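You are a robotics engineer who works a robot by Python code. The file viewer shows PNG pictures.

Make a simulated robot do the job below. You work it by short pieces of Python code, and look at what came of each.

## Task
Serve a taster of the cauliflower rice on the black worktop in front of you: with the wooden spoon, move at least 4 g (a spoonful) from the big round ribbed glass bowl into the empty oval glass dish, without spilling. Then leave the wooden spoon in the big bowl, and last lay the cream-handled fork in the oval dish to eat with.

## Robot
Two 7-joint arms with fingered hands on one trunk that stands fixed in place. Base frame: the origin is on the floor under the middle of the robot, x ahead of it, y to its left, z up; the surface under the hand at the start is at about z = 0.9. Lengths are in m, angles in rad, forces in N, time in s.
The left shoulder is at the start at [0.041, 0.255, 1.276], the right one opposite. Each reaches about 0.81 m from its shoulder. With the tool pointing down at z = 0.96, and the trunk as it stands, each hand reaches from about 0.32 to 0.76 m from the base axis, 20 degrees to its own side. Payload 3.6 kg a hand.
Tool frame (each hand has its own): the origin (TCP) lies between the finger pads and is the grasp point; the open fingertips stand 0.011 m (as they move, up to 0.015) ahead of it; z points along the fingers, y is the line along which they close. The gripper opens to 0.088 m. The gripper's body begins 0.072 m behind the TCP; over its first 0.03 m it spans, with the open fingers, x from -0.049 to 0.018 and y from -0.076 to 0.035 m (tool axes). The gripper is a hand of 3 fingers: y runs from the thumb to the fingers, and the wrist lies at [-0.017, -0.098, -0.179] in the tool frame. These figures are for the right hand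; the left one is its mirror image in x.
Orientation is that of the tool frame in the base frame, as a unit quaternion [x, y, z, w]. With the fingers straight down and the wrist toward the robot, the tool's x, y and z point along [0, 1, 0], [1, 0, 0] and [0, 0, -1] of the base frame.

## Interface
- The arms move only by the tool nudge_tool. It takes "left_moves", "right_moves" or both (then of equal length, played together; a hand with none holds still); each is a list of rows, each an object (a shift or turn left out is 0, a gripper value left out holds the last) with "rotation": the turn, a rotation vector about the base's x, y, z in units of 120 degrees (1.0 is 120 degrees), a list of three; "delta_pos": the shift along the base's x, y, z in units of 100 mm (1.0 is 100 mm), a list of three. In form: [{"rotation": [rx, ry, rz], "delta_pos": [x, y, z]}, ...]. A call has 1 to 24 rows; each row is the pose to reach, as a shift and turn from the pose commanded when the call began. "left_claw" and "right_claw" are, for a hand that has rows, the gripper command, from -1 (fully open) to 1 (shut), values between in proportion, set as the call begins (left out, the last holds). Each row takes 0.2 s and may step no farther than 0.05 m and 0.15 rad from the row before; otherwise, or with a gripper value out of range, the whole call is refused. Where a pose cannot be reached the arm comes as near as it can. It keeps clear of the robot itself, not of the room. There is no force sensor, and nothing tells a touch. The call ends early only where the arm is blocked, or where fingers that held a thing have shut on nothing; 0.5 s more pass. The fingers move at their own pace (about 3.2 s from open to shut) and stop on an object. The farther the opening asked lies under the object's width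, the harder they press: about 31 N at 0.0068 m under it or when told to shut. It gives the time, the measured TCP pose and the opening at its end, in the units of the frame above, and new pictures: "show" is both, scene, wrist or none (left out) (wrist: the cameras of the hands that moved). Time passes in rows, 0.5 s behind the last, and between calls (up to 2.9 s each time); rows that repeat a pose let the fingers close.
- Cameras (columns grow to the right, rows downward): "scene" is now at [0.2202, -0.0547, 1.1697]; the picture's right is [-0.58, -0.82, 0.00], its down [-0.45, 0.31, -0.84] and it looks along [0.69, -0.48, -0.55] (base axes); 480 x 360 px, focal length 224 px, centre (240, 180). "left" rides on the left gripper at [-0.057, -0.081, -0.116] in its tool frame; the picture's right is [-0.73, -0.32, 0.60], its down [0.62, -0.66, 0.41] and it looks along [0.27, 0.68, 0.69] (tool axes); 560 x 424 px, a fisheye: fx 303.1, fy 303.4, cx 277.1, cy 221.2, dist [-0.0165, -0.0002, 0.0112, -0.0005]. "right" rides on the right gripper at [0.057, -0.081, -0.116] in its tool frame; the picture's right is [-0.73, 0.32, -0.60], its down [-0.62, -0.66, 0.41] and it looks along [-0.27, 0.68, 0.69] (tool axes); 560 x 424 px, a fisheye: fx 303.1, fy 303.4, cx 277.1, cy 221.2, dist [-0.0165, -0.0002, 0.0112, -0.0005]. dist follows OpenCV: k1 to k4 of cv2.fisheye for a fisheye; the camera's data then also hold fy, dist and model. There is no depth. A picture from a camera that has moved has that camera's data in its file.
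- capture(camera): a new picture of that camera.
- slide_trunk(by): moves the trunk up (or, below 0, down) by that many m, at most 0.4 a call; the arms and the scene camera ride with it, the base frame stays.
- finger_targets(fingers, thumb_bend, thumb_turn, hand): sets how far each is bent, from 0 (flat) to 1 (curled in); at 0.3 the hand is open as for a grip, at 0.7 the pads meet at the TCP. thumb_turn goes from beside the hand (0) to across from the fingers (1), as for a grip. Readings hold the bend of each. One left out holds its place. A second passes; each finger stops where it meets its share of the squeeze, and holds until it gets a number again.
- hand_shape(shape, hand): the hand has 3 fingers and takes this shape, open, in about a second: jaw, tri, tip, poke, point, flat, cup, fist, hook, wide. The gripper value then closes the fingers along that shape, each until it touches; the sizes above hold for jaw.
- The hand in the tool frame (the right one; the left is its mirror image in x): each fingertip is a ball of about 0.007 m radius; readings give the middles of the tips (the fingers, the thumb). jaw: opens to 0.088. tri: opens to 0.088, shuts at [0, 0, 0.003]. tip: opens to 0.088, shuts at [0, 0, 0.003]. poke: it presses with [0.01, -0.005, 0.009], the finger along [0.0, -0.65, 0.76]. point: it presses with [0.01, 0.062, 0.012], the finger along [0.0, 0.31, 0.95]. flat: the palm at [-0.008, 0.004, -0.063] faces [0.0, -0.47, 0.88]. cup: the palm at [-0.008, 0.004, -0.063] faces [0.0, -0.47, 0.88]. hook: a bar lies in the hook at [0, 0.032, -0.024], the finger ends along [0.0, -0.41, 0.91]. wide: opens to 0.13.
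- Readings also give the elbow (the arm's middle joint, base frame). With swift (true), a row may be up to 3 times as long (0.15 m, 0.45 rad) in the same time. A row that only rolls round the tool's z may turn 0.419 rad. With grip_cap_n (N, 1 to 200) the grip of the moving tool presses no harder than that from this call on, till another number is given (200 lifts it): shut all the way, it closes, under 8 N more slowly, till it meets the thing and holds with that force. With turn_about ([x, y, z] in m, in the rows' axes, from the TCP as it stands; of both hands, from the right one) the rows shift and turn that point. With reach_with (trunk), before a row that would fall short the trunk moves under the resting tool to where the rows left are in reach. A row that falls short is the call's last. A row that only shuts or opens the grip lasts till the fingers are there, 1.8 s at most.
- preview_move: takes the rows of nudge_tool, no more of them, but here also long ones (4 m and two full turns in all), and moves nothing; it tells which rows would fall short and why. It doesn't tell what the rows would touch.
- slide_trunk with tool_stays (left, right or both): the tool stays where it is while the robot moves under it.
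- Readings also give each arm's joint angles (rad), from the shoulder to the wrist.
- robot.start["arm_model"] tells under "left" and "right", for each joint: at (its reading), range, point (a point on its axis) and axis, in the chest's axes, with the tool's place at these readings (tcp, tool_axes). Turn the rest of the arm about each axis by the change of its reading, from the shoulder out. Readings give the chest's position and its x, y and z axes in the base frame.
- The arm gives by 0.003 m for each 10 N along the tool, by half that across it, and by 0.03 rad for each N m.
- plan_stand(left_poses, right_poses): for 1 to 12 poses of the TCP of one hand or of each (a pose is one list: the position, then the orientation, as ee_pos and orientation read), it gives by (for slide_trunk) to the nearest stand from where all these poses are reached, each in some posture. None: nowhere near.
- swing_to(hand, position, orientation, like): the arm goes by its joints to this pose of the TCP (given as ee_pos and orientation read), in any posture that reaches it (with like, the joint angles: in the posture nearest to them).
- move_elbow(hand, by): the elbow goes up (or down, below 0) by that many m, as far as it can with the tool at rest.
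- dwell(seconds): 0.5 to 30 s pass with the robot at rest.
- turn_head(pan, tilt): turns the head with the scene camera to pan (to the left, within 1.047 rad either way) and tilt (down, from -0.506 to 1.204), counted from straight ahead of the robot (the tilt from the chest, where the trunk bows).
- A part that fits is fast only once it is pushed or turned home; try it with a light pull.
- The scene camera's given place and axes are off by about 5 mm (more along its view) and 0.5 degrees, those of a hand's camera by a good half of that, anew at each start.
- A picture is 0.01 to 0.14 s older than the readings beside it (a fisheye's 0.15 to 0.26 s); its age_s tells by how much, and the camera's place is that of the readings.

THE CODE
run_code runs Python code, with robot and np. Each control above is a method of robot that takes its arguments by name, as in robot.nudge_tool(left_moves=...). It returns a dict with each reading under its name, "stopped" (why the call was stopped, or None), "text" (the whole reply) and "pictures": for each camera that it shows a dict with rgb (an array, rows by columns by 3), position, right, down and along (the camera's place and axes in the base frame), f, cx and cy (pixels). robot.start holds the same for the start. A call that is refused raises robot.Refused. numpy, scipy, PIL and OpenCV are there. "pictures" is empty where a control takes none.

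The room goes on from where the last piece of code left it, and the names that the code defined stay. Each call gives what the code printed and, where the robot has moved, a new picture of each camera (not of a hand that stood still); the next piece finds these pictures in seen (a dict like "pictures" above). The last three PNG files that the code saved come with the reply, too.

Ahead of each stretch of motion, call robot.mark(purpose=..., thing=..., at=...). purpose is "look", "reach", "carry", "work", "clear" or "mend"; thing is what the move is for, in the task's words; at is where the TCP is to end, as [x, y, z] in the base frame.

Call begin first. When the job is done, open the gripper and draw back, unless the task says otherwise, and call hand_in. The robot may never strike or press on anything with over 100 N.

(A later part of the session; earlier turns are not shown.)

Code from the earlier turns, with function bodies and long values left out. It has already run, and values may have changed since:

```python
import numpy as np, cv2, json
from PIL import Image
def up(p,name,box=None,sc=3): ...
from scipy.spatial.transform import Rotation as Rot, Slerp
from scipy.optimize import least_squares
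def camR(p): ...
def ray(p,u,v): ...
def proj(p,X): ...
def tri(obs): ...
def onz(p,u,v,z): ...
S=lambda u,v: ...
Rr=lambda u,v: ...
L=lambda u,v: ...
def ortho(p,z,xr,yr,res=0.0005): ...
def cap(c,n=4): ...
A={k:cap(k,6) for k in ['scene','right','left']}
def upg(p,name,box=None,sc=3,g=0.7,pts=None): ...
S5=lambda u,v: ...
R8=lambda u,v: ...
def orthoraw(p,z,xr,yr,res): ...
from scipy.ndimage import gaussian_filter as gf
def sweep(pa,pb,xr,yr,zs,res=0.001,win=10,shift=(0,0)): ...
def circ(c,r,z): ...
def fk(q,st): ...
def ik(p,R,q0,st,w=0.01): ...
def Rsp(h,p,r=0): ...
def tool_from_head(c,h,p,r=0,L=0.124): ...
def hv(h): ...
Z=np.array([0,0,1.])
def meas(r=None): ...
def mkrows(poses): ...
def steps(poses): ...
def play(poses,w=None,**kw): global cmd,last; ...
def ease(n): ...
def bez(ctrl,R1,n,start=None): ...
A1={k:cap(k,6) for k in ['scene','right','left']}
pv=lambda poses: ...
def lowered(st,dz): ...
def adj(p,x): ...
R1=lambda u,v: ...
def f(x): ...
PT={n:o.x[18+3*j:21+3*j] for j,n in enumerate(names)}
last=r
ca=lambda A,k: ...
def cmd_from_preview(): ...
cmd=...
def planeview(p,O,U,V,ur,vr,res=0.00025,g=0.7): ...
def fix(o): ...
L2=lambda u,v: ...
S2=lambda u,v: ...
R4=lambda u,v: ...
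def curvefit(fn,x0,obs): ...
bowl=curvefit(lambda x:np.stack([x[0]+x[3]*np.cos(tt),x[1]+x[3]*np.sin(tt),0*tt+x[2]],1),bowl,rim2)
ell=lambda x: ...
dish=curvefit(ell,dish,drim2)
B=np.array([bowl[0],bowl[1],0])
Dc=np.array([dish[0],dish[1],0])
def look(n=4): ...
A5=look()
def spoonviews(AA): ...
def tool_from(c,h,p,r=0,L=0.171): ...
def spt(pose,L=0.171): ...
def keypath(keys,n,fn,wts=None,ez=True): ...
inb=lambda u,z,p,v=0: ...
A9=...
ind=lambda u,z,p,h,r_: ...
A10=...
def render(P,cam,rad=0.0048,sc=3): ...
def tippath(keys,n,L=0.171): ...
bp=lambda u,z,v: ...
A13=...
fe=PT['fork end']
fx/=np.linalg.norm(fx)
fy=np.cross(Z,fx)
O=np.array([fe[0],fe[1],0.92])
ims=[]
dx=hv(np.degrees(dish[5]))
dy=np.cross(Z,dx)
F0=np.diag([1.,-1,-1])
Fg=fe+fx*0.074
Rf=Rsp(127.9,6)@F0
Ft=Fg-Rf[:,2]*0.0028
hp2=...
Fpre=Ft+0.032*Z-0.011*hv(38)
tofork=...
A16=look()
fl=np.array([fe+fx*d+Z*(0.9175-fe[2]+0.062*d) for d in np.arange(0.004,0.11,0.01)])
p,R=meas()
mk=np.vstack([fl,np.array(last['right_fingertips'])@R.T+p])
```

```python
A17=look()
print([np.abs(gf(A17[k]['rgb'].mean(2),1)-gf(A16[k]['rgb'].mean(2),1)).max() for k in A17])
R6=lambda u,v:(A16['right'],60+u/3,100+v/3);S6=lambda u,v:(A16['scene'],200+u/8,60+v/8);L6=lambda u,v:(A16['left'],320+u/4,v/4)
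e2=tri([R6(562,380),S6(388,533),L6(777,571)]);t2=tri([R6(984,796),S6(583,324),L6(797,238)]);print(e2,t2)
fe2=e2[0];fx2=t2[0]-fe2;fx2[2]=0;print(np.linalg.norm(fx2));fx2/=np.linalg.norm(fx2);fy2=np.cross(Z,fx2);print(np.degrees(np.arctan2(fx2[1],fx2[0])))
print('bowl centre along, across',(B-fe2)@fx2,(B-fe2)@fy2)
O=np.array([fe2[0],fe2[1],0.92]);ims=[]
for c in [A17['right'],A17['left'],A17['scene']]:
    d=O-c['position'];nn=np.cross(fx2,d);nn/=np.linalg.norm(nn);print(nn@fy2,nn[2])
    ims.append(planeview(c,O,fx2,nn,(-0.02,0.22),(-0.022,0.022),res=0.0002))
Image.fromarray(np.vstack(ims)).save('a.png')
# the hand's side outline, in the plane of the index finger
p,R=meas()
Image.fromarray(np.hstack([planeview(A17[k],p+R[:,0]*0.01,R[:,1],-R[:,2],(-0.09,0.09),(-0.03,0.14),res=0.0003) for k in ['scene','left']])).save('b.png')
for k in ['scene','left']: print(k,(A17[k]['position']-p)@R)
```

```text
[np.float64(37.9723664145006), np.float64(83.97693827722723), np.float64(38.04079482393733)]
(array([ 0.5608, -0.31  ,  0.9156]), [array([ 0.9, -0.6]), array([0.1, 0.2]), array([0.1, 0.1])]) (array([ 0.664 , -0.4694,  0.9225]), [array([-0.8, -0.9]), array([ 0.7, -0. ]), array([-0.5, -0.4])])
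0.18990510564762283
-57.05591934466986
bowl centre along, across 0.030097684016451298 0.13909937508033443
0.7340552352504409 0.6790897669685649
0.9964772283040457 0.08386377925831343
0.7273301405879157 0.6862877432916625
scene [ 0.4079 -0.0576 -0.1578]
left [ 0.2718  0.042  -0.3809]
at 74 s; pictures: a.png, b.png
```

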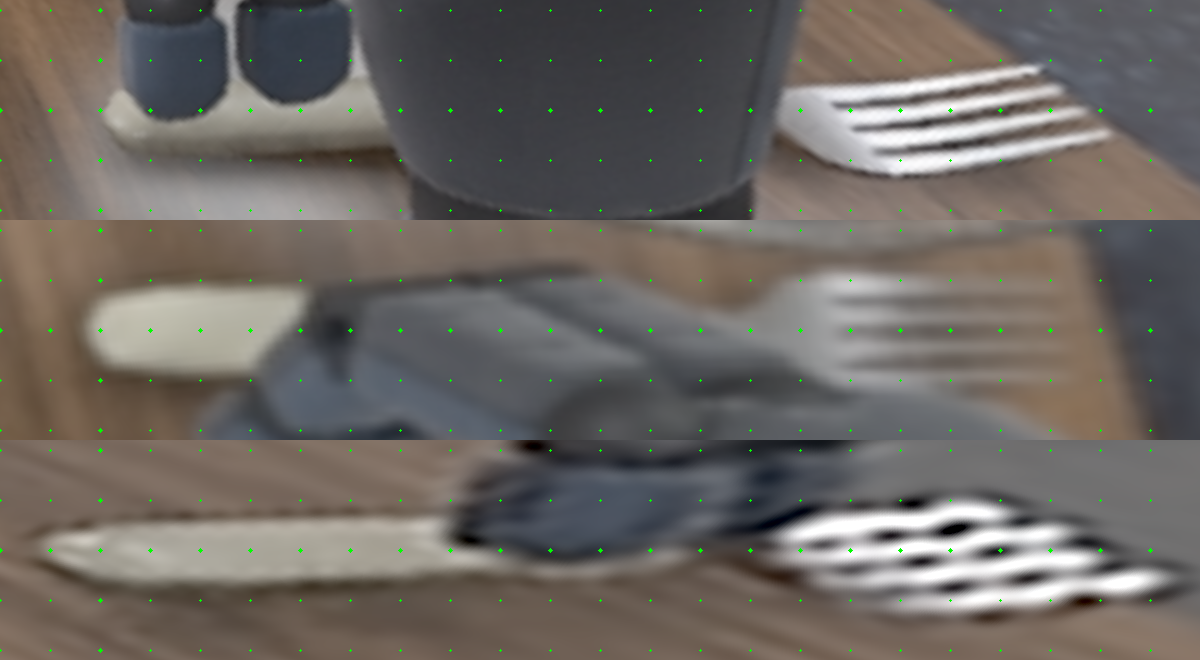

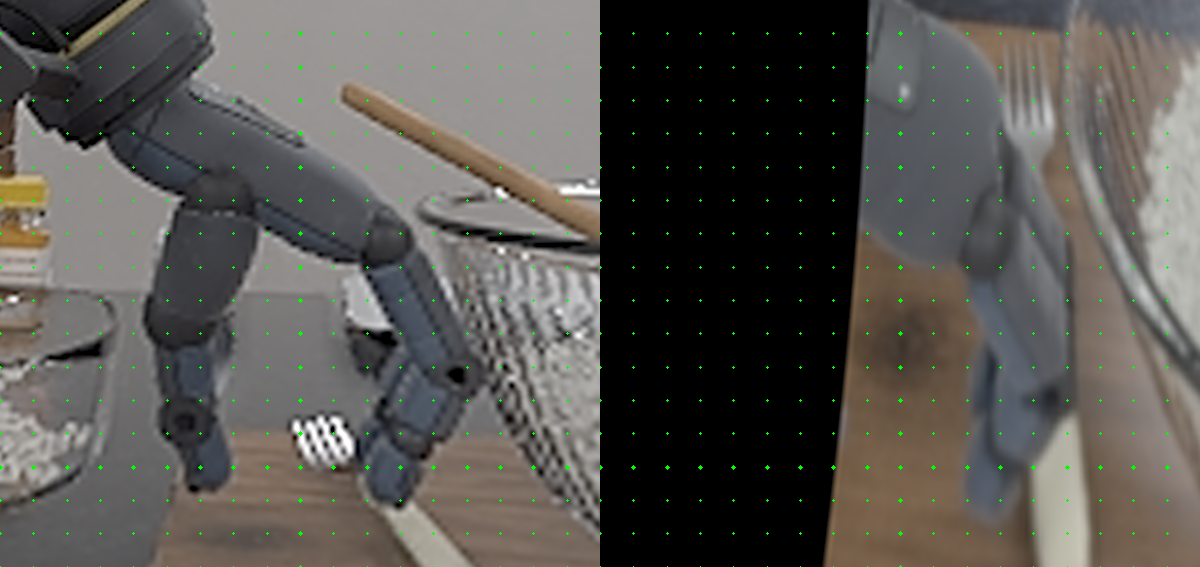

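```python
A18=look()
print([np.abs(gf(A17[k]['rgb'].mean(2),1)-gf(A18[k]['rgb'].mean(2),1)).max() for k in A17])
sil=[fix(o) for o in [R1(960,85),R1(880,205),R1(843,320),R1(847,430),R1(890,545),R1(950,635),R1(990,678),R4(1020,75),R4(935,180),R4(888,300),S2(20,215),S2(80,325),S2(150,415),S2(215,475),S2(280,508),S2(620,488),S2(690,425),S2(740,350)]]+[R6(633,30),R6(645,140),R6(695,250),S6(420,75),S6(385,180),S6(330,310),S6(250,425),S6(150,490)]
pf=lambda x,z: x[0]+x[1]*(z-0.96)+x[2]*(z-0.96)**2+x[3]*(z-0.96)**3
def f(x):
    out=[]
    for p_,u,v_ in sil:
        o,d=ray(p_,u,v_);X=o+np.arange(0.05,0.7,0.001)[:,None]*d;X=X[(X[:,2]>0.915)&(X[:,2]<1.018)]
        e=np.linalg.norm(X[:,:2]-B[:2],axis=1)-pf(x,X[:,2]);out.append(e.min())
    return np.array(out)
o=least_squares(f,[0.105,0.5,-4,20],x_scale=[0.01,0.1,2,50]);wall=o.x;print(wall,np.round(o.fun*1000,1),pf(wall,np.arange(0.92,1.02,0.01)))
hd=np.degrees(np.arctan2(-fx2[1],-fx2[0]))
def handpts(w):
    pip=np.interp(w,[0,0.038,0.088],[0.044,0.055,0.062]);pz=np.interp(w,[0,0.038,0.088],[-0.025,-0.029,-0.034])
    o=[(w/2+0.015,0.002),(pip,pz),((pip+0.034)/2+0.001,(pz-0.07)/2),(0.035,-0.07),(0.027,-0.08),(0.01,-0.094),(0,-0.101),(-0.025,-0.127)]
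    return np.array([[x,y,z] for y,z in o for x in (0.018,0,-0.02)])
def clr(p,R,w):
    X=handpts(w)@R.T+p;rr=np.linalg.norm(X[:,:2]-B[:2],axis=1)
    c=np.where(X[:,2]<1.02,rr-pf(wall,X[:,2]),9);c=np.minimum(c,np.hypot(rr-0.134,X[:,2]-1.0255)-0.004);return np.round(c.reshape(-1,3).min(1),3)
for s_,w in [(0.086,0.028),(0.086,0.07),(0.086,0.08),(0.086,0.088)]:
    Rf=Rsp(hd,5)@F0;g=fe2+fx2*s_;g[2]=0.9225;pt=g-Rf[:,2]*0.003-fy2*(w/2+0.007-0.019)
    print(s_,w,pt,clr(pt,Rf,w))
O=np.array([fe2[0],fe2[1],0.9225]);ims=[]
for c in [A18['right'],A18['left'],A18['scene']]:
    d=O-c['position'];nn=np.cross(fx2,d);nn/=np.linalg.norm(nn)
    ims.append(planeview(c,O,fx2,nn,(-0.02,0.22),(-0.022,0.022),res=0.0002))
Image.fromarray(np.vstack(ims)).save('a.png')
```

```text
[np.float64(0.9160559000659632), np.float64(9.004423332160115), np.float64(2.929613632848742)]
[ 0.1112  0.4255 -6.4497 75.3094] [ 0.1  0.8  1.5  1.6 -1.4 -2.5 -2.5 -2.6  0.3  0.1  1.8  1.5 -0.   2.9  3.   1.7 -1.3 -1.2 -0.3  1.2 -0.6  1.  -0.7 -3.4 -0.6 -0.5] [0.079  0.0906 0.0995 0.1062 0.1112 0.1148 0.1177 0.1202 0.1227 0.1257]
0.086 0.028 [ 0.6057 -0.383   0.9255] [ 0.037 -0.011 -0.013 -0.01  -0.006  0.004  0.006  0.038]
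0.086 0.07 [ 0.5881 -0.3945  0.9255] [ 0.037 -0.001  0.003  0.01   0.015  0.018  0.027  0.056]
0.086 0.08 [ 0.5839 -0.3972  0.9255] [0.037 0.002 0.007 0.015 0.02  0.023 0.032 0.061]
0.086 0.088 [ 0.5805 -0.3993  0.9255] [0.037 0.004 0.01  0.019 0.022 0.027 0.036 0.065]
at 74 s; pictures: a.png
```

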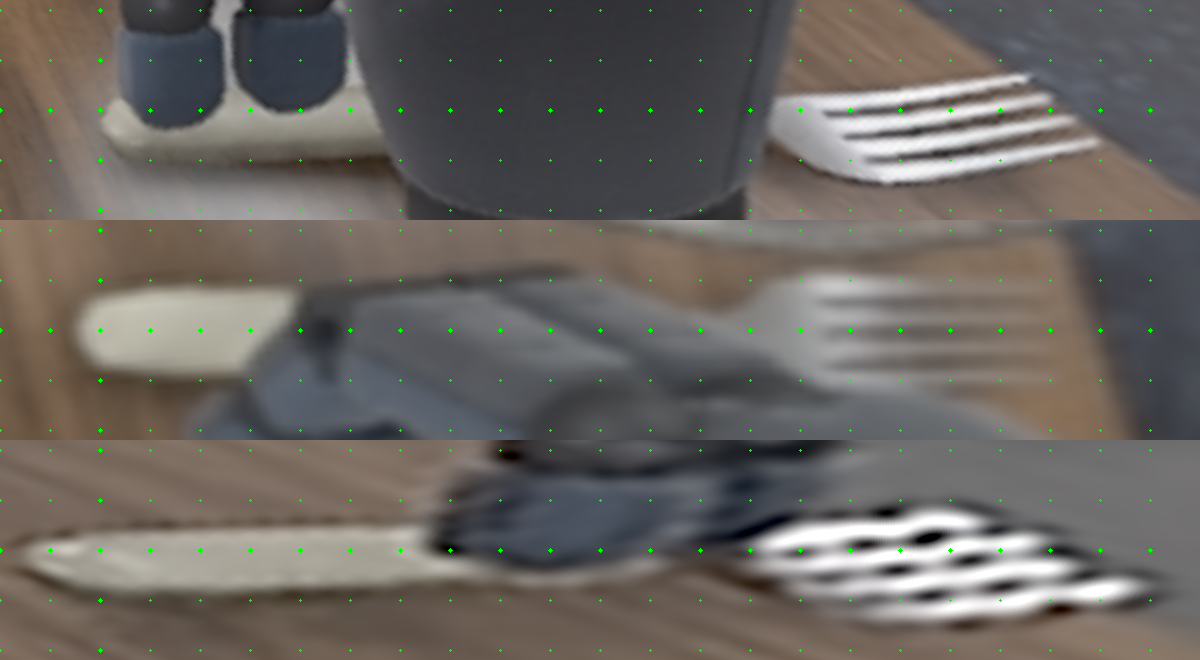

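```python
Rf=Rsp(hd,3)@F0
fp=lambda a,c,z: np.array([*(fe2+fx2*a+fy2*c)[:2],z])
a0,c0_=(cmd[0]-fe2)@fx2,(cmd[0]-fe2)@fy2
sl=Slerp([0,1],Rot.from_matrix([cmd[1],Rf]))
app=keypath([(a0,c0_,cmd[0][2],0),(0.045,-0.054,0.950,0.5),(0.076,-0.049,0.944,0.95),(0.086,-0.038,0.937,1),(0.088,-0.033,0.9254,1)],12,lambda a,c,z,u:(fp(a,c,z),sl(np.clip(u,0,1)).as_matrix()),[1,1,1,0])
for i,(p,R) in enumerate(app):
    w=min(0.088,0.038+0.0275*0.2*(i+1)); print(p,round(w,3),clr(p,R,w).min(),'tip across %.3f'%((p-fe2)@fy2+w/2+0.007))
txt=robot.preview_move(right_moves=mkrows(app))['text']; print(txt)
if txt.startswith('every'):
    robot.mark(purpose='reach',thing='cream-handled fork',at=app[-1][0].tolist())
    r=play(app,w=0.088); A19=look()
    fl=np.array([fp(d,0,0.917+0.062*d) for d in np.arange(0.004,0.11,0.01)])
    p,R=meas(); mk=np.vstack([fl,np.array(last['right_fingertips'])@R.T+p]); print(mk[-3:])
    upg(A19['right'],'a.png',(60,100,460,424),3,pts=mk); upg(A19['scene'],'b.png',(200,50,340,160),8,pts=mk); upg(A19['left'],'c.png',(440,20,560,170),6,pts=mk)
```

```text
[ 0.5284 -0.348   0.9566] 0.043 0.01 tip across -0.019
[ 0.5296 -0.3531  0.9555] 0.049 0.012 tip across -0.018
[ 0.5318 -0.3605  0.9539] 0.054 0.014 tip across -0.018
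[ 0.5355 -0.3693  0.9518] 0.06 0.016 tip across -0.016
[ 0.5409 -0.3786  0.9497] 0.066 0.017 tip across -0.014
[ 0.5484 -0.3883  0.9477] 0.071 0.016 tip across -0.010
[ 0.5566 -0.3968  0.9456] 0.077 0.014 tip across -0.005
[ 0.5647 -0.402   0.9426] 0.082 0.012 tip across 0.001
[ 0.5743 -0.4029  0.9382] 0.087 0.006 tip across 0.012
[ 0.5785 -0.4025  0.9326] 0.088 0.005 tip across 0.016
[ 0.5804 -0.402   0.9275] 0.088 0.006 tip across 0.017
[ 0.5809 -0.4018  0.9254] 0.088 0.006 tip across 0.018
every row is in reach
right fingertips at the last pose, as now bent (base frame): [[0.597, -0.379, 0.922], [0.608, -0.396, 0.923], [0.558, -0.417, 0.923]]
t 76.9 stopped None pos [ 0.5819 -0.4014  0.9249] err [ 0.001   0.0004 -0.0005] [-0.0017  0.0032  0.0004] w 0.0879 q [-1.08, 2.149, 0.714, 1.443, 2.173, -0.466, -0.531] tips [[0.0106, 0.0513, 0.0039], [-0.0109, 0.0516, 0.0036], [0.0001, -0.0526, 0.0015]]
[[ 0.6193 -0.3648  0.9203]
 [ 0.6312 -0.3826  0.9217]
 [ 0.5378 -0.43    0.9236]]
at 77 s; pictures: scene, right, a.png, b.png, c.png
```

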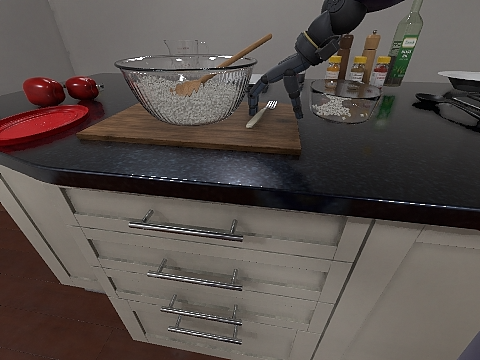

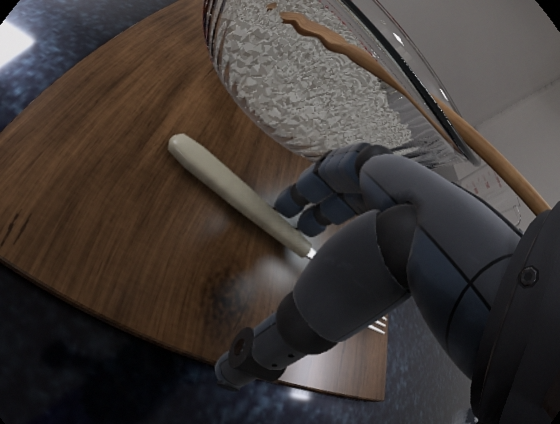

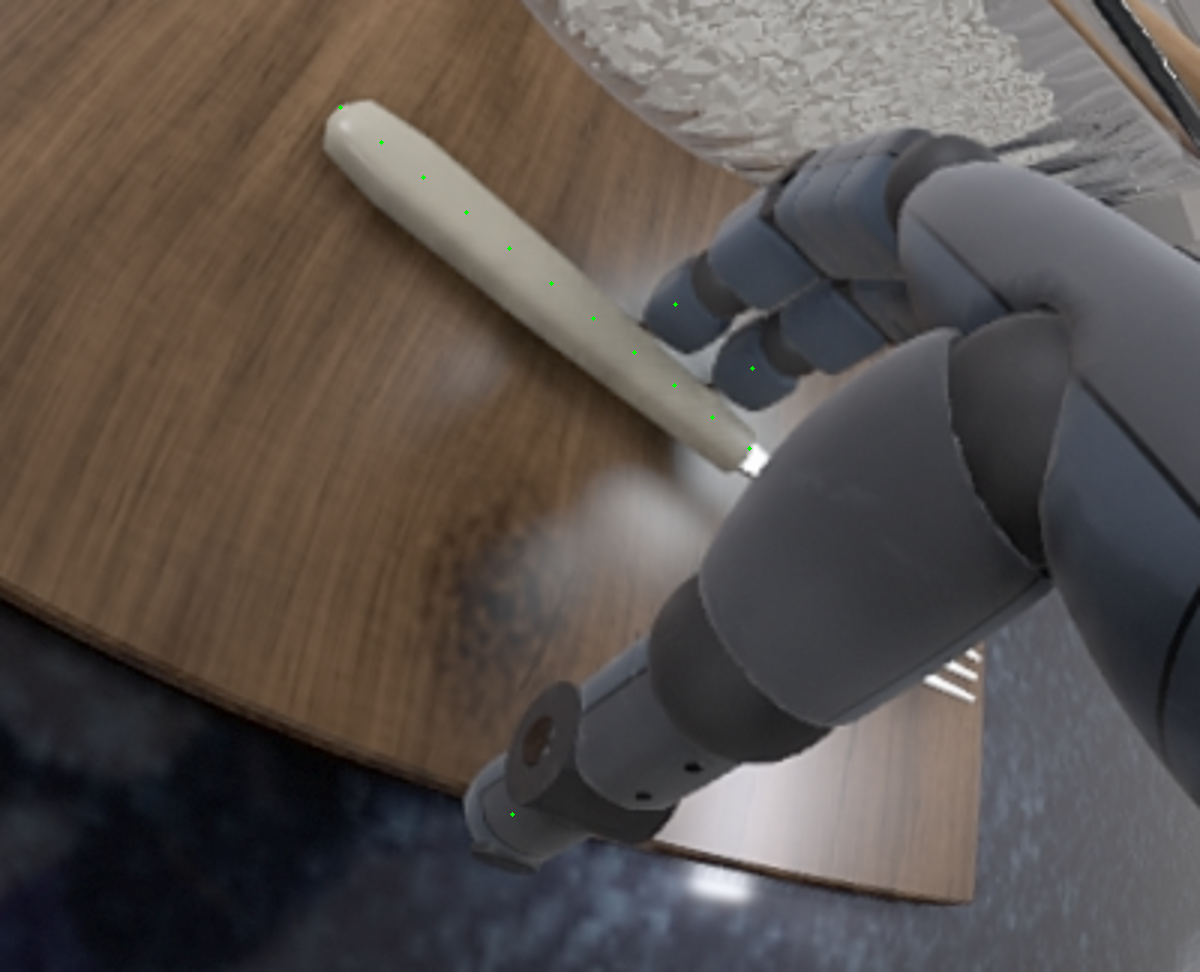

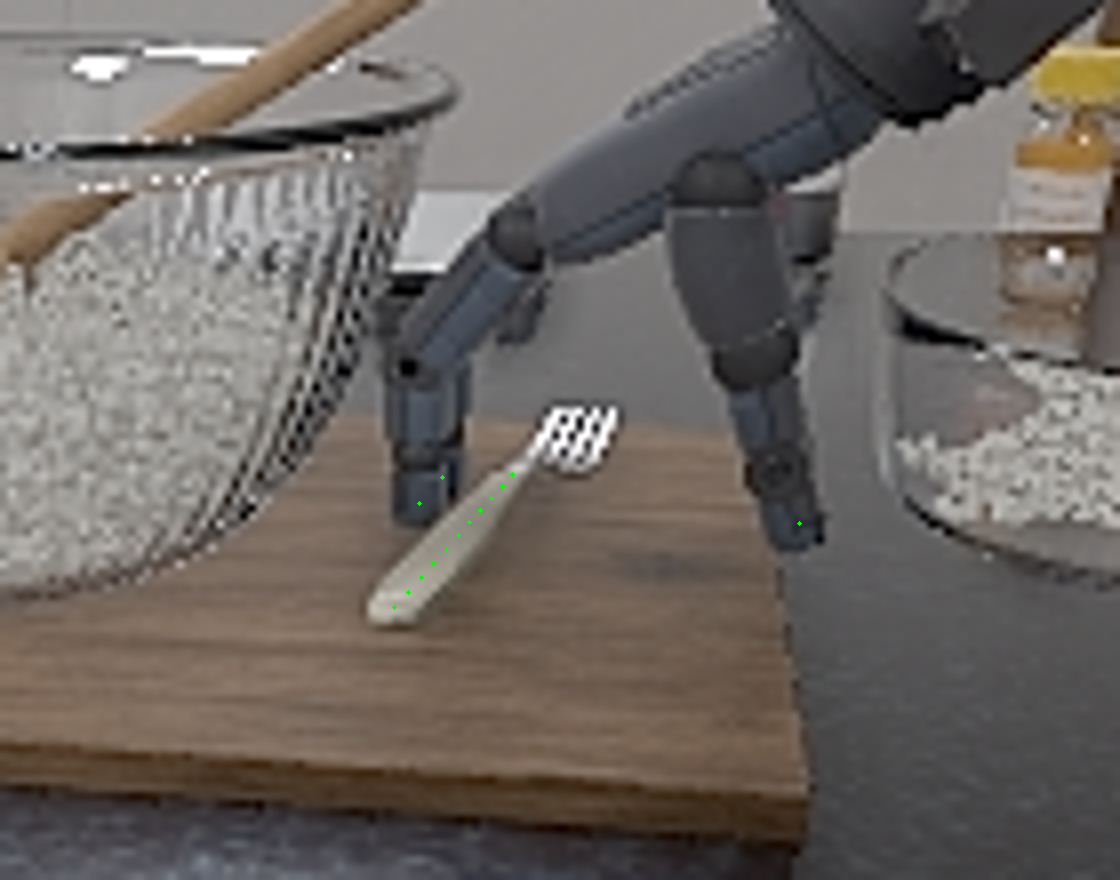

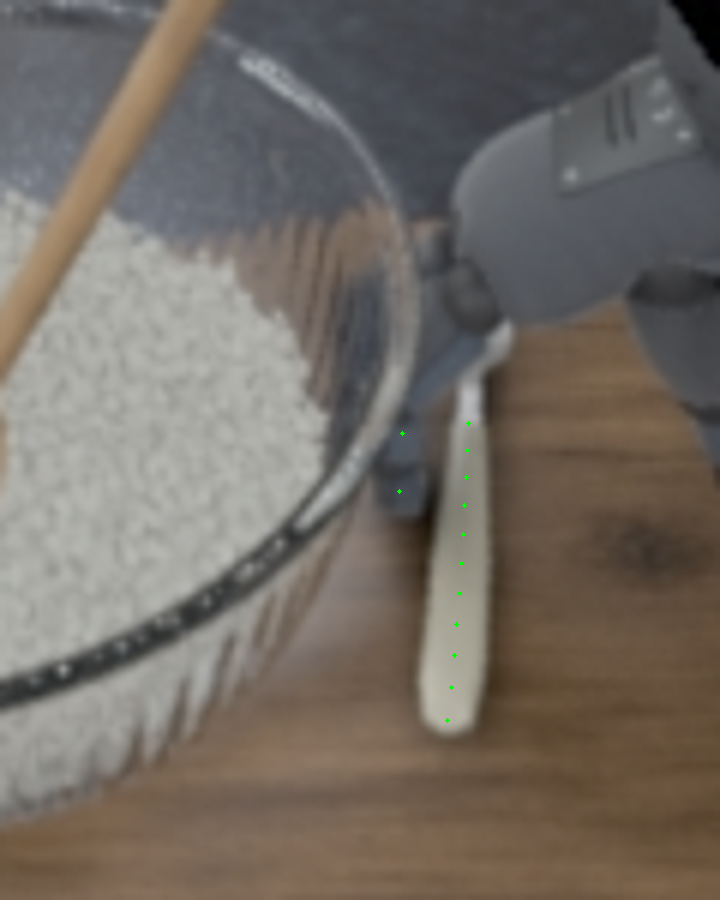

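```python
r=play([tuple(cmd)],w=0.0,grip_cap_n=22)
print(r['text'][:600])
A20=look()
upg(A20['right'],'a.png',(60,100,460,424),3); upg(A20['scene'],'b.png',(200,50,340,160),8)
```

```text
t 81.1 stopped None pos [ 0.5819 -0.4015  0.9251] err [ 0.001   0.0003 -0.0003] [-0.0017  0.0032  0.0004] w 0.0043 q [-1.08, 2.149, 0.714, 1.443, 2.173, -0.468, -0.531] tips [[0.0102, 0.0072, 0.0033], [-0.01, 0.0073, 0.0028], [0.0001, -0.0146, 0.0019]]
time: 81.1
left_ee_pos: [0.4478, -0.0208, 1.1931]
left_orientation: [0.707, 0.707, 0.0, -0.001]
left_width: 0.0877
left_shape: jaw
left_bend: [0.3, 0.3, 0.97]
left_fingertips: [[-0.0101, 0.0515, 0.0034], [0.0099, 0.0513, 0.0031], [-0.0002, -0.0513, 0.0007]]
left_joint angles: [1.843, 0.091, -1.112, 1.758, 1.124, -2.021, 1.449]
left_elbow: [0.3691, 0.2566, 1.2493]
right_ee_pos: [0.5819, -0.4015, 0.9251]
right_orientation: [0.477, 0.878, -0.014, 0.022]
right_width: 0.0043
right_shape: jaw
right_bend: [0.7, 0.65, 1.0]
right_fingertips: [[0.0102, 0.0072, 0.0033], [-0.01, 0.0073, 0.0028], [0.0001,
at 82 s; pictures: scene, right, a.png, b.png
```

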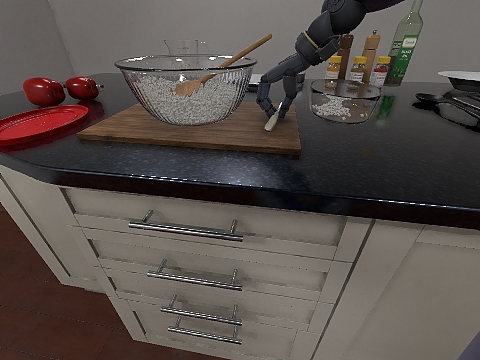

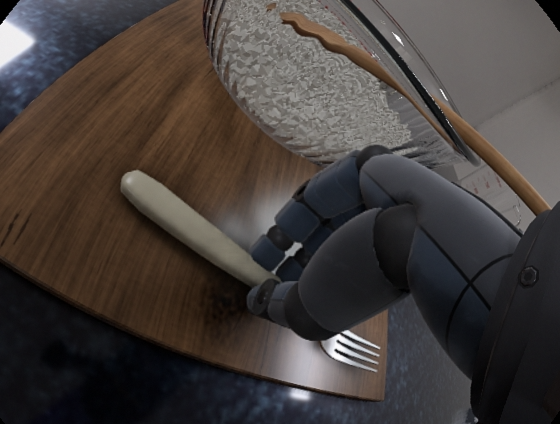

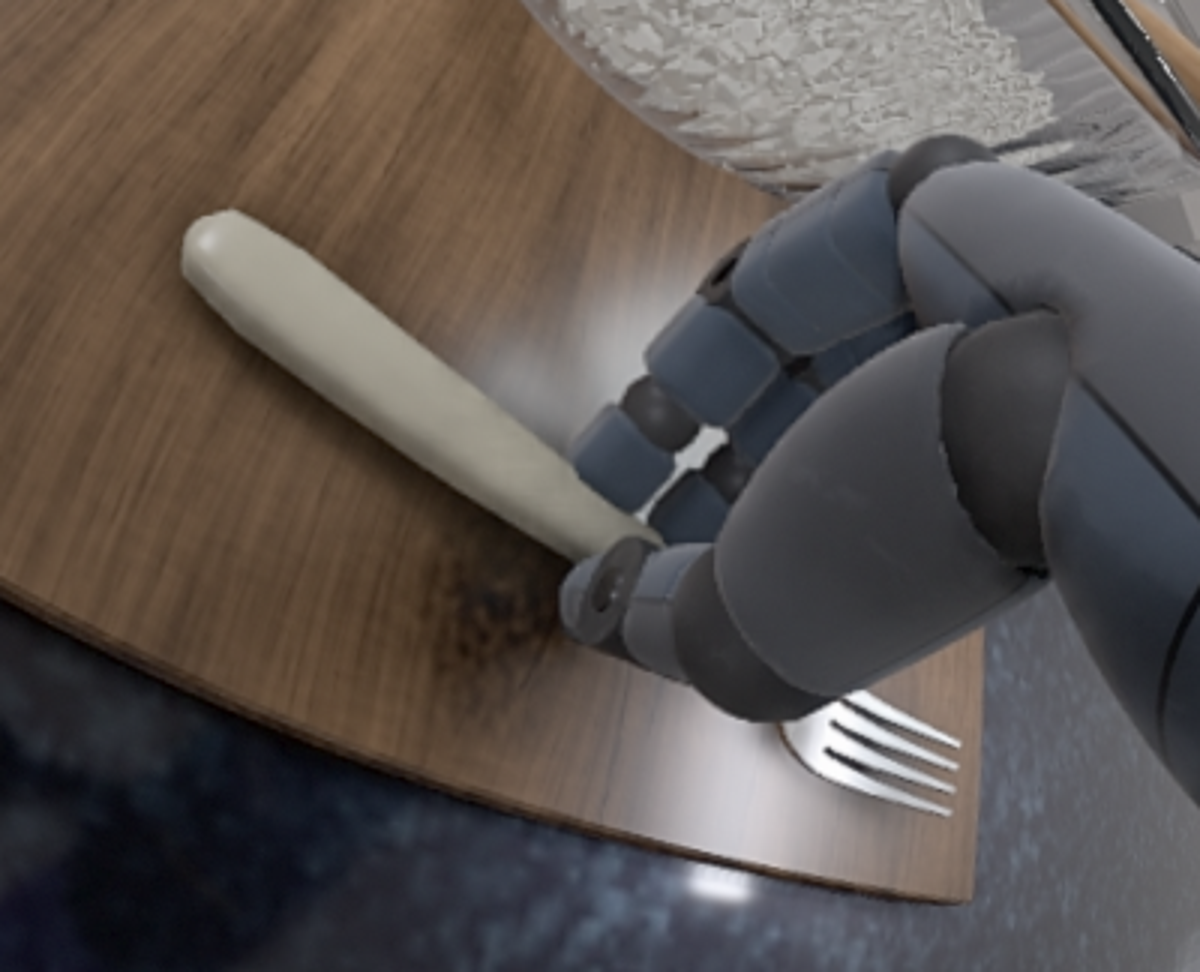

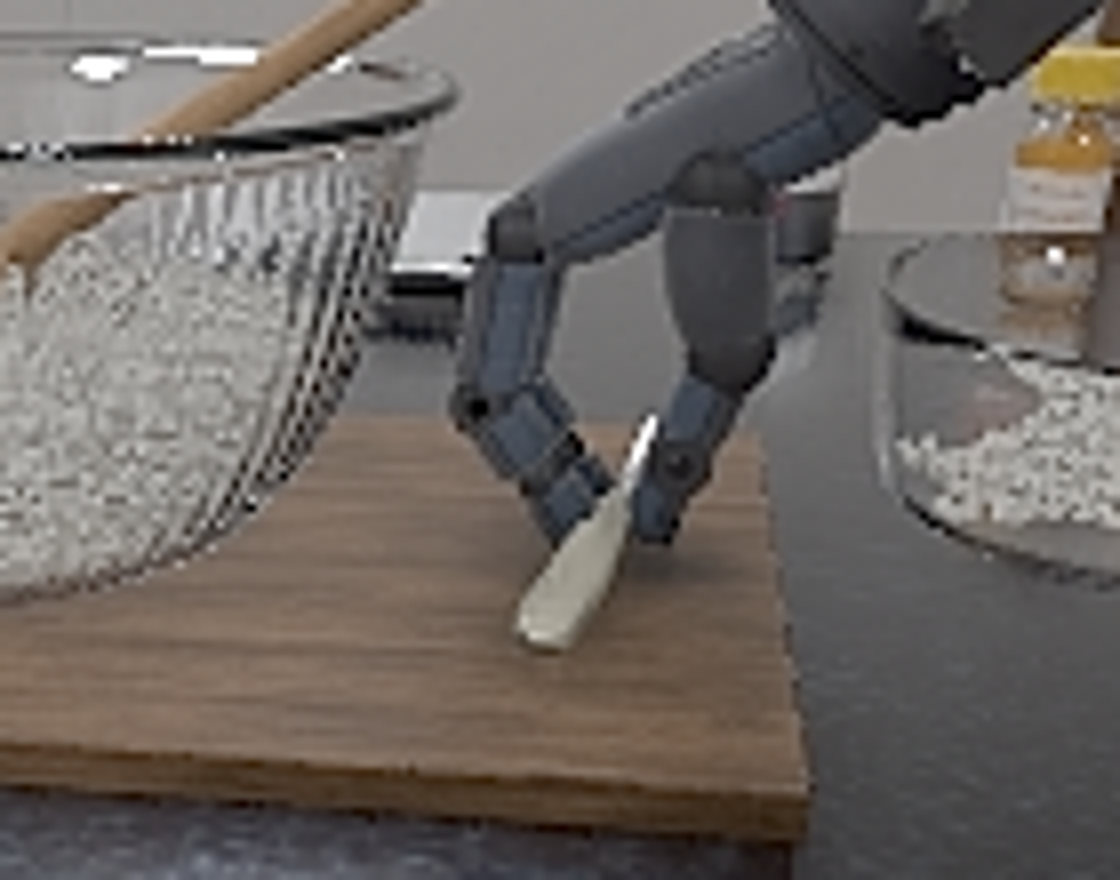

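```python
def forkviews(AA,ks):
    p,R=meas(); O=p+R[:,2]*0.003; ims=[]
    for k in ks:
        c=AA[k];d=O-c['position'];nn=np.cross(R[:,0],d);nn/=np.linalg.norm(nn);print(k,nn@R)
        ims.append(planeview(c,O,R[:,0],nn,(-0.125,0.115),(-0.025,0.025),res=0.0002))
    return np.vstack(ims)
im0=forkviews(A20,['right','left'])
Rd=Rsp(132,3)@F0
pa=Dc-0.008*dx-0.006*dy+0.995*Z
cf=bez([cmd[0]+[-0.008,-0.005,0.06],[0.555,-0.44,1.015],pa+[0.005,0.04,0.015],pa],Rd,12)
for p,R in cf: print(p,clr(p,R,0.01).min(),p-R[:,0]*0.105)
txt=robot.preview_move(right_moves=mkrows(cf))['text']; print(txt,steps(cf))
for h_,pt in [(132,3),(132,-3),(130,-3),(135,3)]: print(h_,pt); pv(cf+[(pa-0.062*Z,Rsp(h_,pt)@F0)])
if txt.startswith('every'):
    robot.mark(purpose='carry',thing='cream-handled fork into the oval glass dish',at=(pa-0.06*Z).tolist())
    r=play(cf); A21=look()
    Image.fromarray(np.vstack([im0,forkviews(A21,['right','scene'])])).save('a.png')
    upg(A21['right'],'b.png',(0,50,480,424),2.7,pts=ell(dish)[::20]); upg(A21['scene'],'c.png',(280,30,420,140),8,pts=ell(dish)[::20])
```

```text
right [-0.     -0.8211  0.5708]
left [ 0.     -1.      0.0044]
[ 0.5803 -0.4022  0.9301] 0.019 [ 0.6376 -0.4901  0.9355]
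[ 0.5783 -0.4043  0.9422] 0.014 [ 0.6363 -0.4916  0.9477]
[ 0.5747 -0.4096  0.9584] 0.014 [ 0.6339 -0.4961  0.9639]
[ 0.5696 -0.4204  0.9752] 0.02 [ 0.6301 -0.506   0.9807]
[ 0.5633 -0.4386  0.9896] 0.035 [ 0.6254 -0.523   0.995 ]
[ 0.5565 -0.4639  0.9995] 0.058 [ 0.6202 -0.5471  1.005 ]
[ 0.55   -0.4939  1.0044] 0.086 [ 0.6154 -0.5759  1.0099]
[ 0.5445 -0.5243  1.0049] 0.115 [ 0.6114 -0.6051  1.0104]
[ 0.5405 -0.5504  1.0026] 0.14 [ 0.6087 -0.63    1.008 ]
[ 0.5379 -0.569   0.9991] 0.158 [ 0.6071 -0.6477  1.0046]
[ 0.5365 -0.5794  0.9962] 0.168 [ 0.6065 -0.6575  1.0017]
[ 0.5361 -0.5827  0.995 ] 0.171 [ 0.6063 -0.6606  1.0005]
every row is in reach
right fingertips at the last pose, as now bent (base frame): [[0.535, -0.571, 0.991], [0.548, -0.586, 0.992], [0.526, -0.592, 0.993]] (np.float64(0.0311302132646508), 0.019574016436887057)
132 3
every row is in reach
right fingertips at the last pose, as now bent (base frame): [[0.535, -0.571, 0.929], [0.548, -0.586, 0.93], [0.526, -0.592, 0.931]]
132 -3
right hand would fall short: row 13 (row 13: joint 1, 5 at its end (1 is at the shoulder); short by 0.026 m and 0.052 rad; another posture of the arm reaches the last pose; with reach_with the robot looks for a place from which the rows are in reach)
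right fingertips at the last pose, as now bent (base frame): [[0.534, -0.571, 0.93], [0.548, -0.585, 0.929], [0.526, -0.592, 0.931]]
130 -3
right hand would fall short: row 13 (row 13: joint 1, 5 at its end (1 is at the shoulder); short by 0.021 m and 0.035 rad; another posture of the arm reaches the last pose; with reach_with the robot looks for a place from which the rows are in reach)
right fingertips at the last pose, as now bent (base frame): [[0.535, -0.571, 0.93], [0.548, -0.586, 0.929], [0.525, -0.592, 0.931]]
135 3
right hand would fall short: row 13 (row 13: joint 1, 5 at its end (1 is at the shoulder); short by 0.011 m and 0.017 rad; another posture of the arm reaches the last pose; with reach_with the robot looks for a place from which the rows are in reach)
right fingertips at the last pose, as now bent (base frame): [[0.534, -0.571, 0.929], [0.548, -0.585, 0.93], [0.526, -0.593, 0.931]]
t 87.4 stopped None pos [ 0.5364 -0.582   0.995 ] err [0.0003 0.0007 0.    ] [-0.0009  0.0046 -0.001 ] w 0.0041 q [-1.119, 1.981, 0.922, 0.895, 2.491, -1.098, -1.283] tips [[0.0102, 0.0072, 0.0033], [-0.01, 0.0073, 0.0028], [0.0001, -0.0146, 0.0019]]
right [-0.     -0.8197  0.5728]
scene [-0.     -0.6763 -0.7367]
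at 88 s; pictures: scene, right, a.png, b.png, c.png
```

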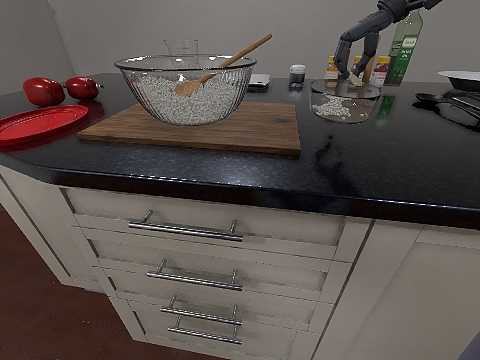

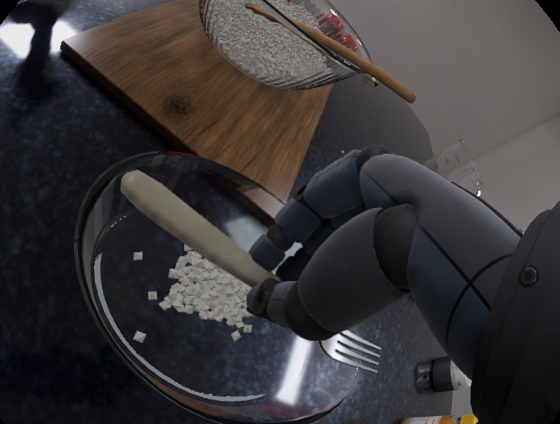

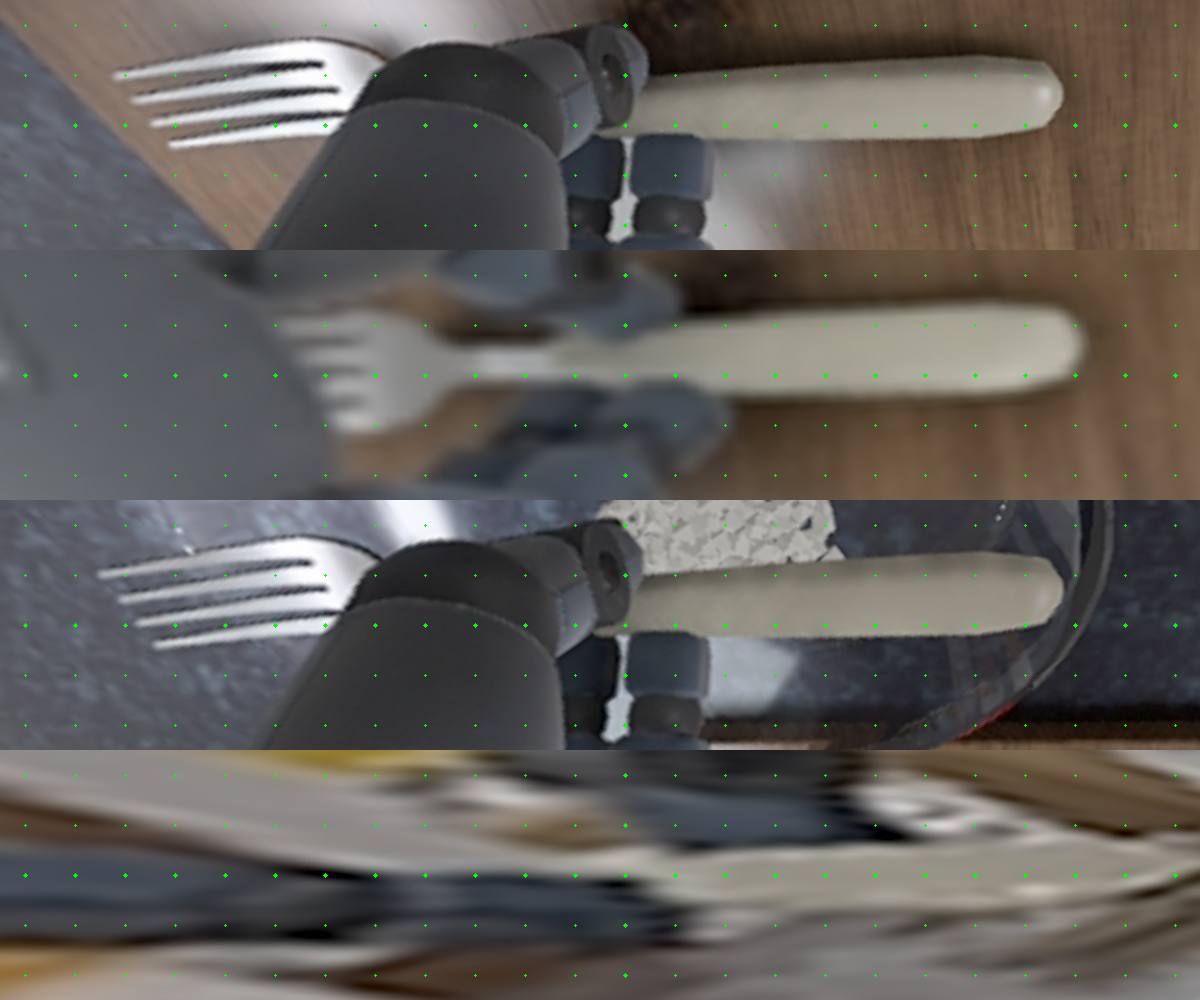

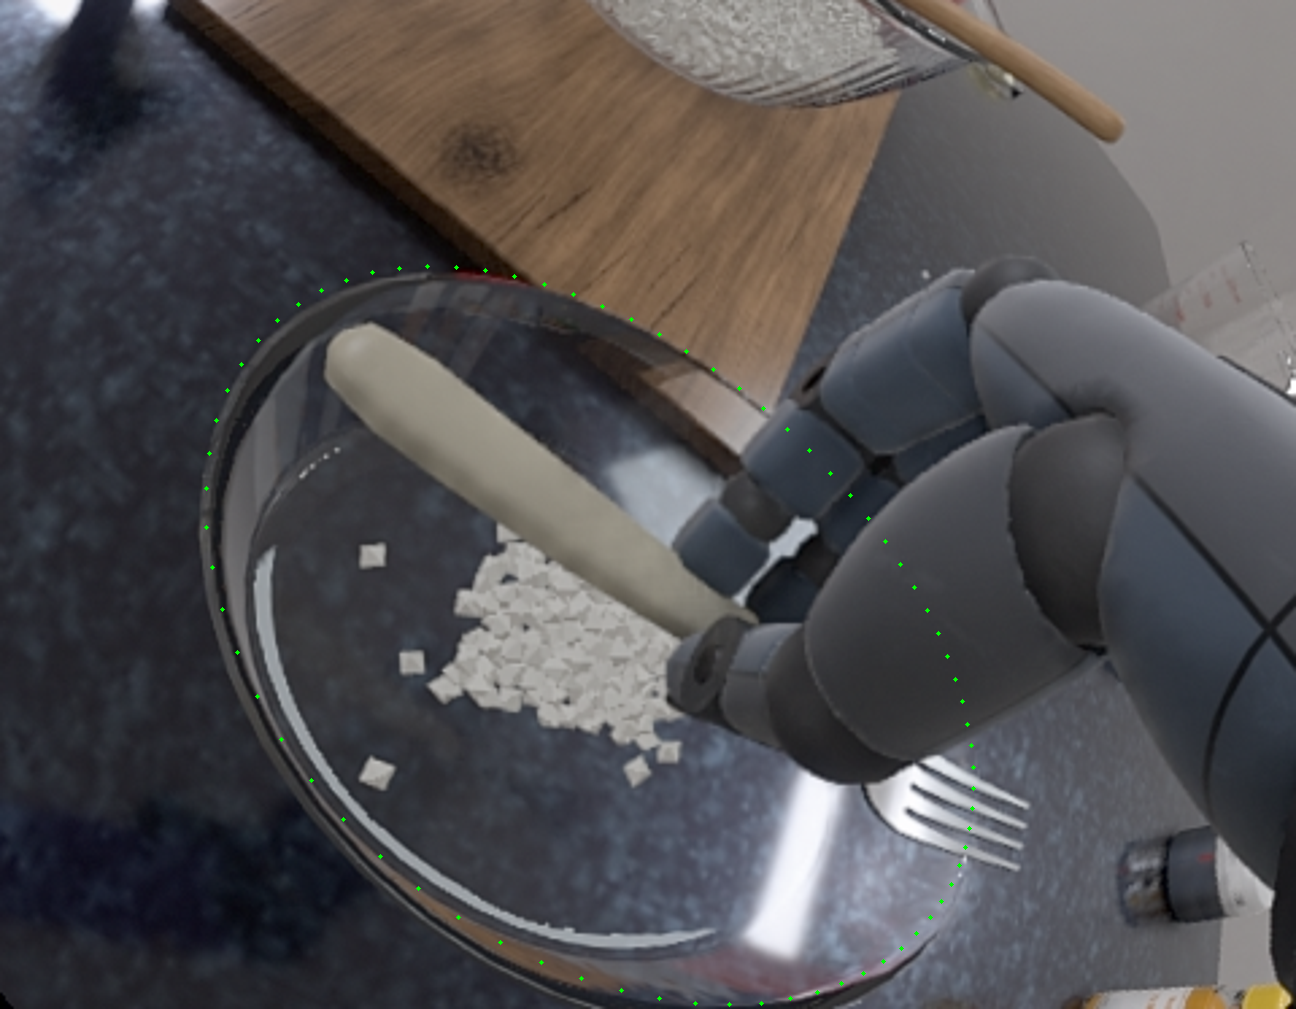

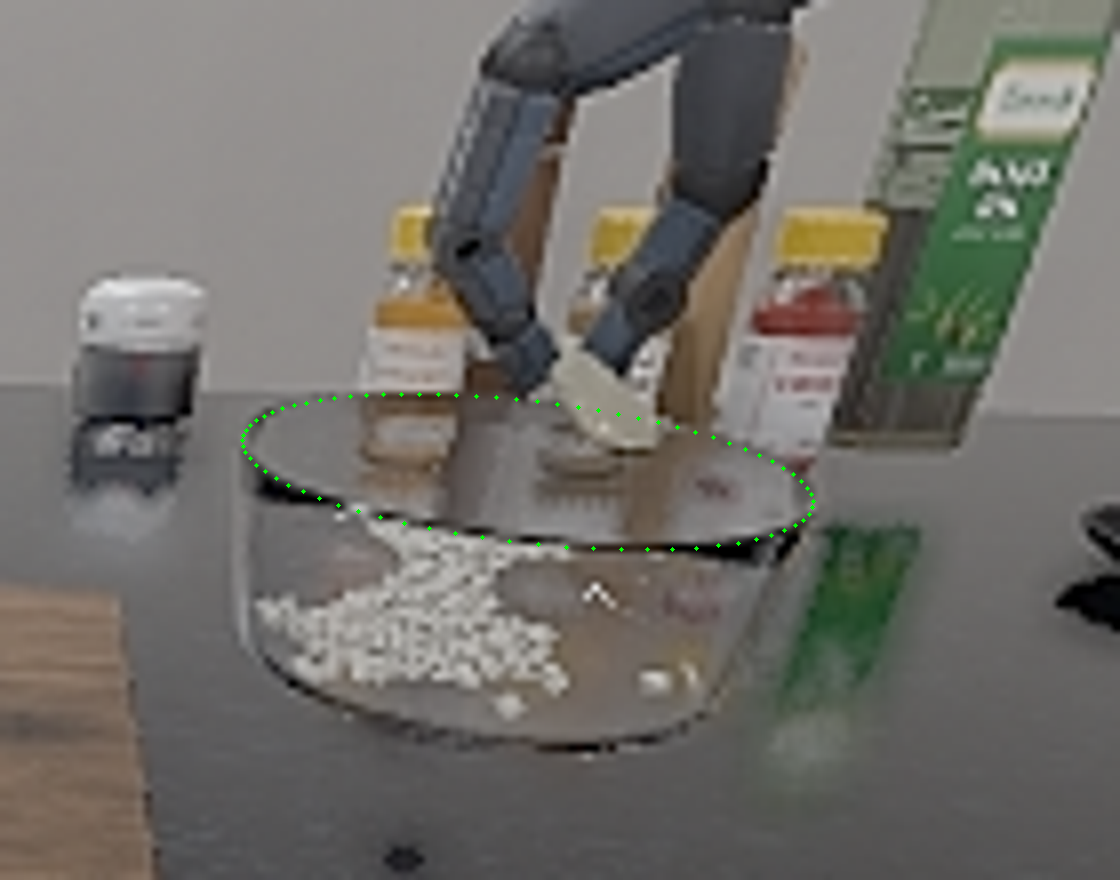

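```python
R21=lambda u,v:(A21['right'],u/2.7,50+v/2.7);S21=lambda u,v:(A21['scene'],280+u/8,30+v/8);R9=lambda u,v:(A9['right'],u/3,v/3);R10=lambda u,v:(A10['right'],u/3,v/3)
outer=[R21(*a) for a in [(200,520),(215,430),(270,335),(350,287),(440,272),(540,285),(650,330),(740,390),(215,630),(270,745),(350,860),(450,940),(560,995),(860,995),(930,935),(962,868)]]+[R9(*a) for a in [(400,262),(520,335),(578,450),(560,570),(470,690),(300,825),(100,905)]]+[S21(243,440),S21(815,505)]
d_out=curvefit(ell,dish,outer)
inner=[R21(*a) for a in [(338,449),(302,474),(266,560),(275,680),(340,790),(450,885),(600,940),(700,936)]]+[R10(*a) for a in [(323,155),(305,70),(305,255),(130,442),(10,507)]]
d_in=curvefit(ell,np.array([dish[0],dish[1],0.906,0.1,0.068,dish[5]]),inner)
p,R=meas()
he=tri([R21(335,350),S21(630,432)]);print('handle end',he,(he[0]-p)@R)
for uv in [(1028,806),(1019,868)]:
    o,d=ray(*R21(*uv));X=o+np.arange(0.1,0.3,0.0005)[:,None]*d;Xt=(X-p)@R;i=np.argmin(abs(Xt[:,0]+0.102));print(Xt[i])
FK=np.array([[0.090,-0.006,0.0055],[0.086,0.001,0.0055],[0.086,-0.013,0.0055],[-0.102,0.009,0.006],[-0.102,-0.010,0.006]])
X=FK@R.T+p;print(np.c_[(X-Dc)@dx,(X-Dc)@dy,X[:,2]])
Image.fromarray(np.vstack([planeview(A21['right'],Dc+z*Z,dx,dy,(-0.13,0.13),(-0.09,0.09),res=0.0003) for z in [0.907,0.959]])).save('a.png')
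```

```text
[ 0.5462 -0.5866  0.9597  0.1126  0.0794 -0.7943] [-0.4  0.2  0.1  0.4  0.2 -0.4 -0.6 -0.4 -0.7  0.2 -1.  -0.5 -0.2 -0.6 -0.4  0.2 -0.9  0.2  0.7 -0.3  0.6 -0.   0.3  0.9  1.9]
[ 0.5423 -0.5888  0.9182  0.0912  0.0606 -0.7686] [-0.3 -0.3  1.2 -0.4 -0.4 -0.4 -0.1  0.5  0.1  0.4 -1.   0.8 -0.1]
handle end (array([ 0.4756, -0.5225,  0.9845]), [array([ 3.6, -2.4]), array([0.9, 0.6])]) [ 0.0853 -0.0054  0.0063]
[-0.1019  0.0083  0.0071]
[-0.1021 -0.0094  0.0064]
[[-0.0981 -0.0057  0.985 ]
 [-0.0937  0.0011  0.9852]
 [-0.0946 -0.0129  0.9853]
 [ 0.0943 -0.0028  0.9941]
 [ 0.0931 -0.0218  0.9941]]
at 88 s; pictures: a.png
```

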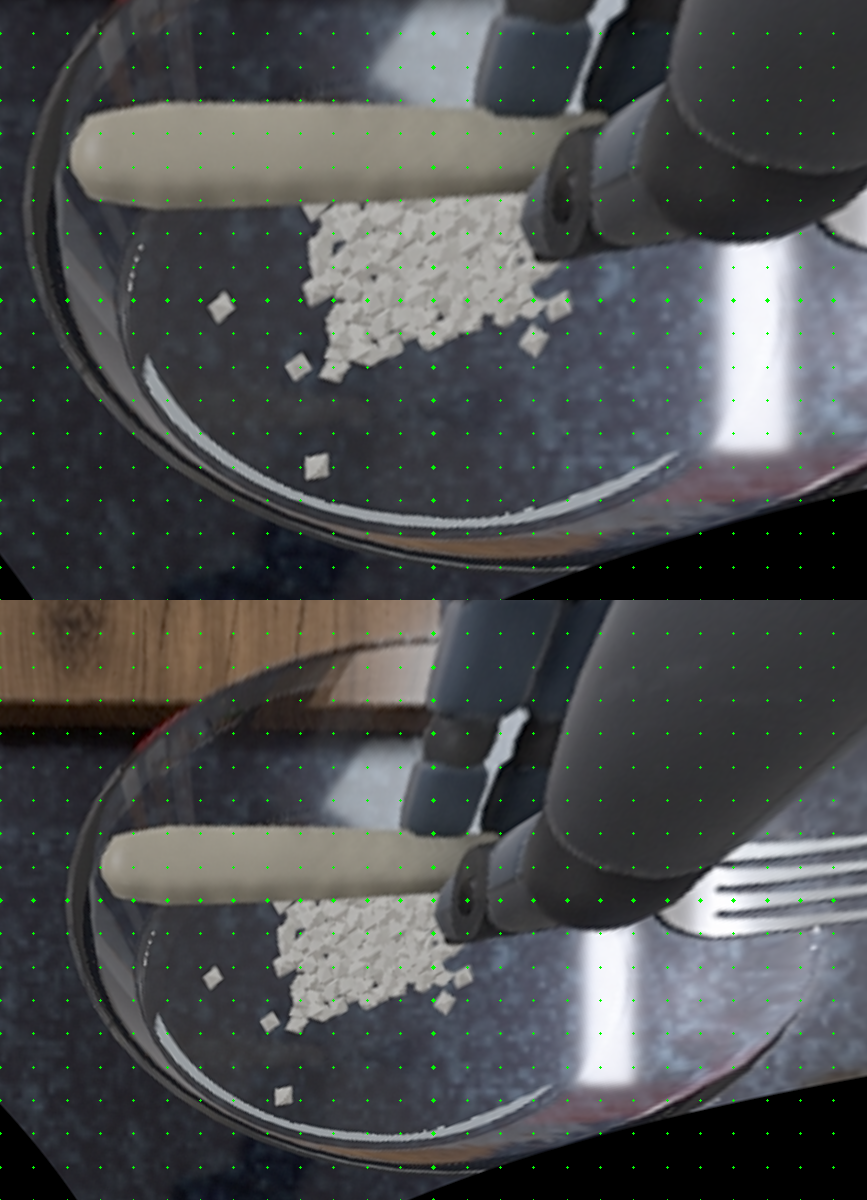

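```python
ok=None
for h_,pt in [(132,3),(131.5,3.5),(131,4),(130,4),(130,5)]:
    pf_=pa+0.002*dx+0.002*dy; pf_[2]=0.931
    low=bez([pa+0.002*dx+0.002*dy-0.03*Z,pf_],Rsp(h_,pt)@F0,8)
    txt=robot.preview_move(right_moves=mkrows(low))['text']; print(h_,pt,txt[:150])
    if txt.startswith('every'): ok=low;break
if ok:
    p,R=ok[-1];X=FK@R.T+p;print(np.c_[(X-Dc)@dx,(X-Dc)@dy,X[:,2]])
    robot.mark(purpose='carry',thing='cream-handled fork into the oval glass dish',at=pf_.tolist())
    r=play(ok); A22=look()
    p,R=meas();X=FK@R.T+p;print(np.c_[(X-Dc)@dx,(X-Dc)@dy,X[:,2]])
    upg(A22['right'],'b.png',(0,50,480,424),2.7,pts=ell(d_out)[::20]); upg(A22['scene'],'c.png',(280,30,420,140),8,pts=ell(d_out)[::20])
```

```text
132 3 right hand would fall short: row 7, 8 (row 7: joint 1, 5 at its end (1 is at the shoulder); short by 0.007 m and 0.0 rad; another posture of the arm r
131.5 3.5 right hand would fall short: row 8 (row 8: joint 1, 5 at its end (1 is at the shoulder); short by 0.004 m and 0.0 rad; another posture of the arm reac
131 4 every row is in reach
right fingertips at the last pose, as now bent (base frame): [[0.538, -0.571, 0.927], [0.551, -0.586, 0.929], [0.528, -0.592, 0.
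[[-0.0956 -0.0028  0.9192]
 [-0.0911  0.0038  0.9195]
 [-0.0922 -0.0101  0.9195]
 [ 0.0966 -0.0032  0.9321]
 [ 0.095  -0.0221  0.9321]]
t 89.6 stopped None pos [ 0.5378 -0.5828  0.9315] err [-0.0012 -0.0001  0.0005] [ 0.0033  0.0001 -0.0013] w 0.0038 q [-1.155, 2.047, 0.644, 0.892, 2.82, -0.92, -1.48] tips [[0.0102, 0.0072, 0.0033], [-0.01, 0.0073, 0.0028], [-0.0015, -0.0128, 0.0019]]
[[-0.0963 -0.0036  0.92  ]
 [-0.0918  0.003   0.9202]
 [-0.0929 -0.0109  0.9202]
 [ 0.0958 -0.0042  0.9324]
 [ 0.0943 -0.0232  0.9323]]
at 90 s; pictures: scene, right, b.png, c.png
```

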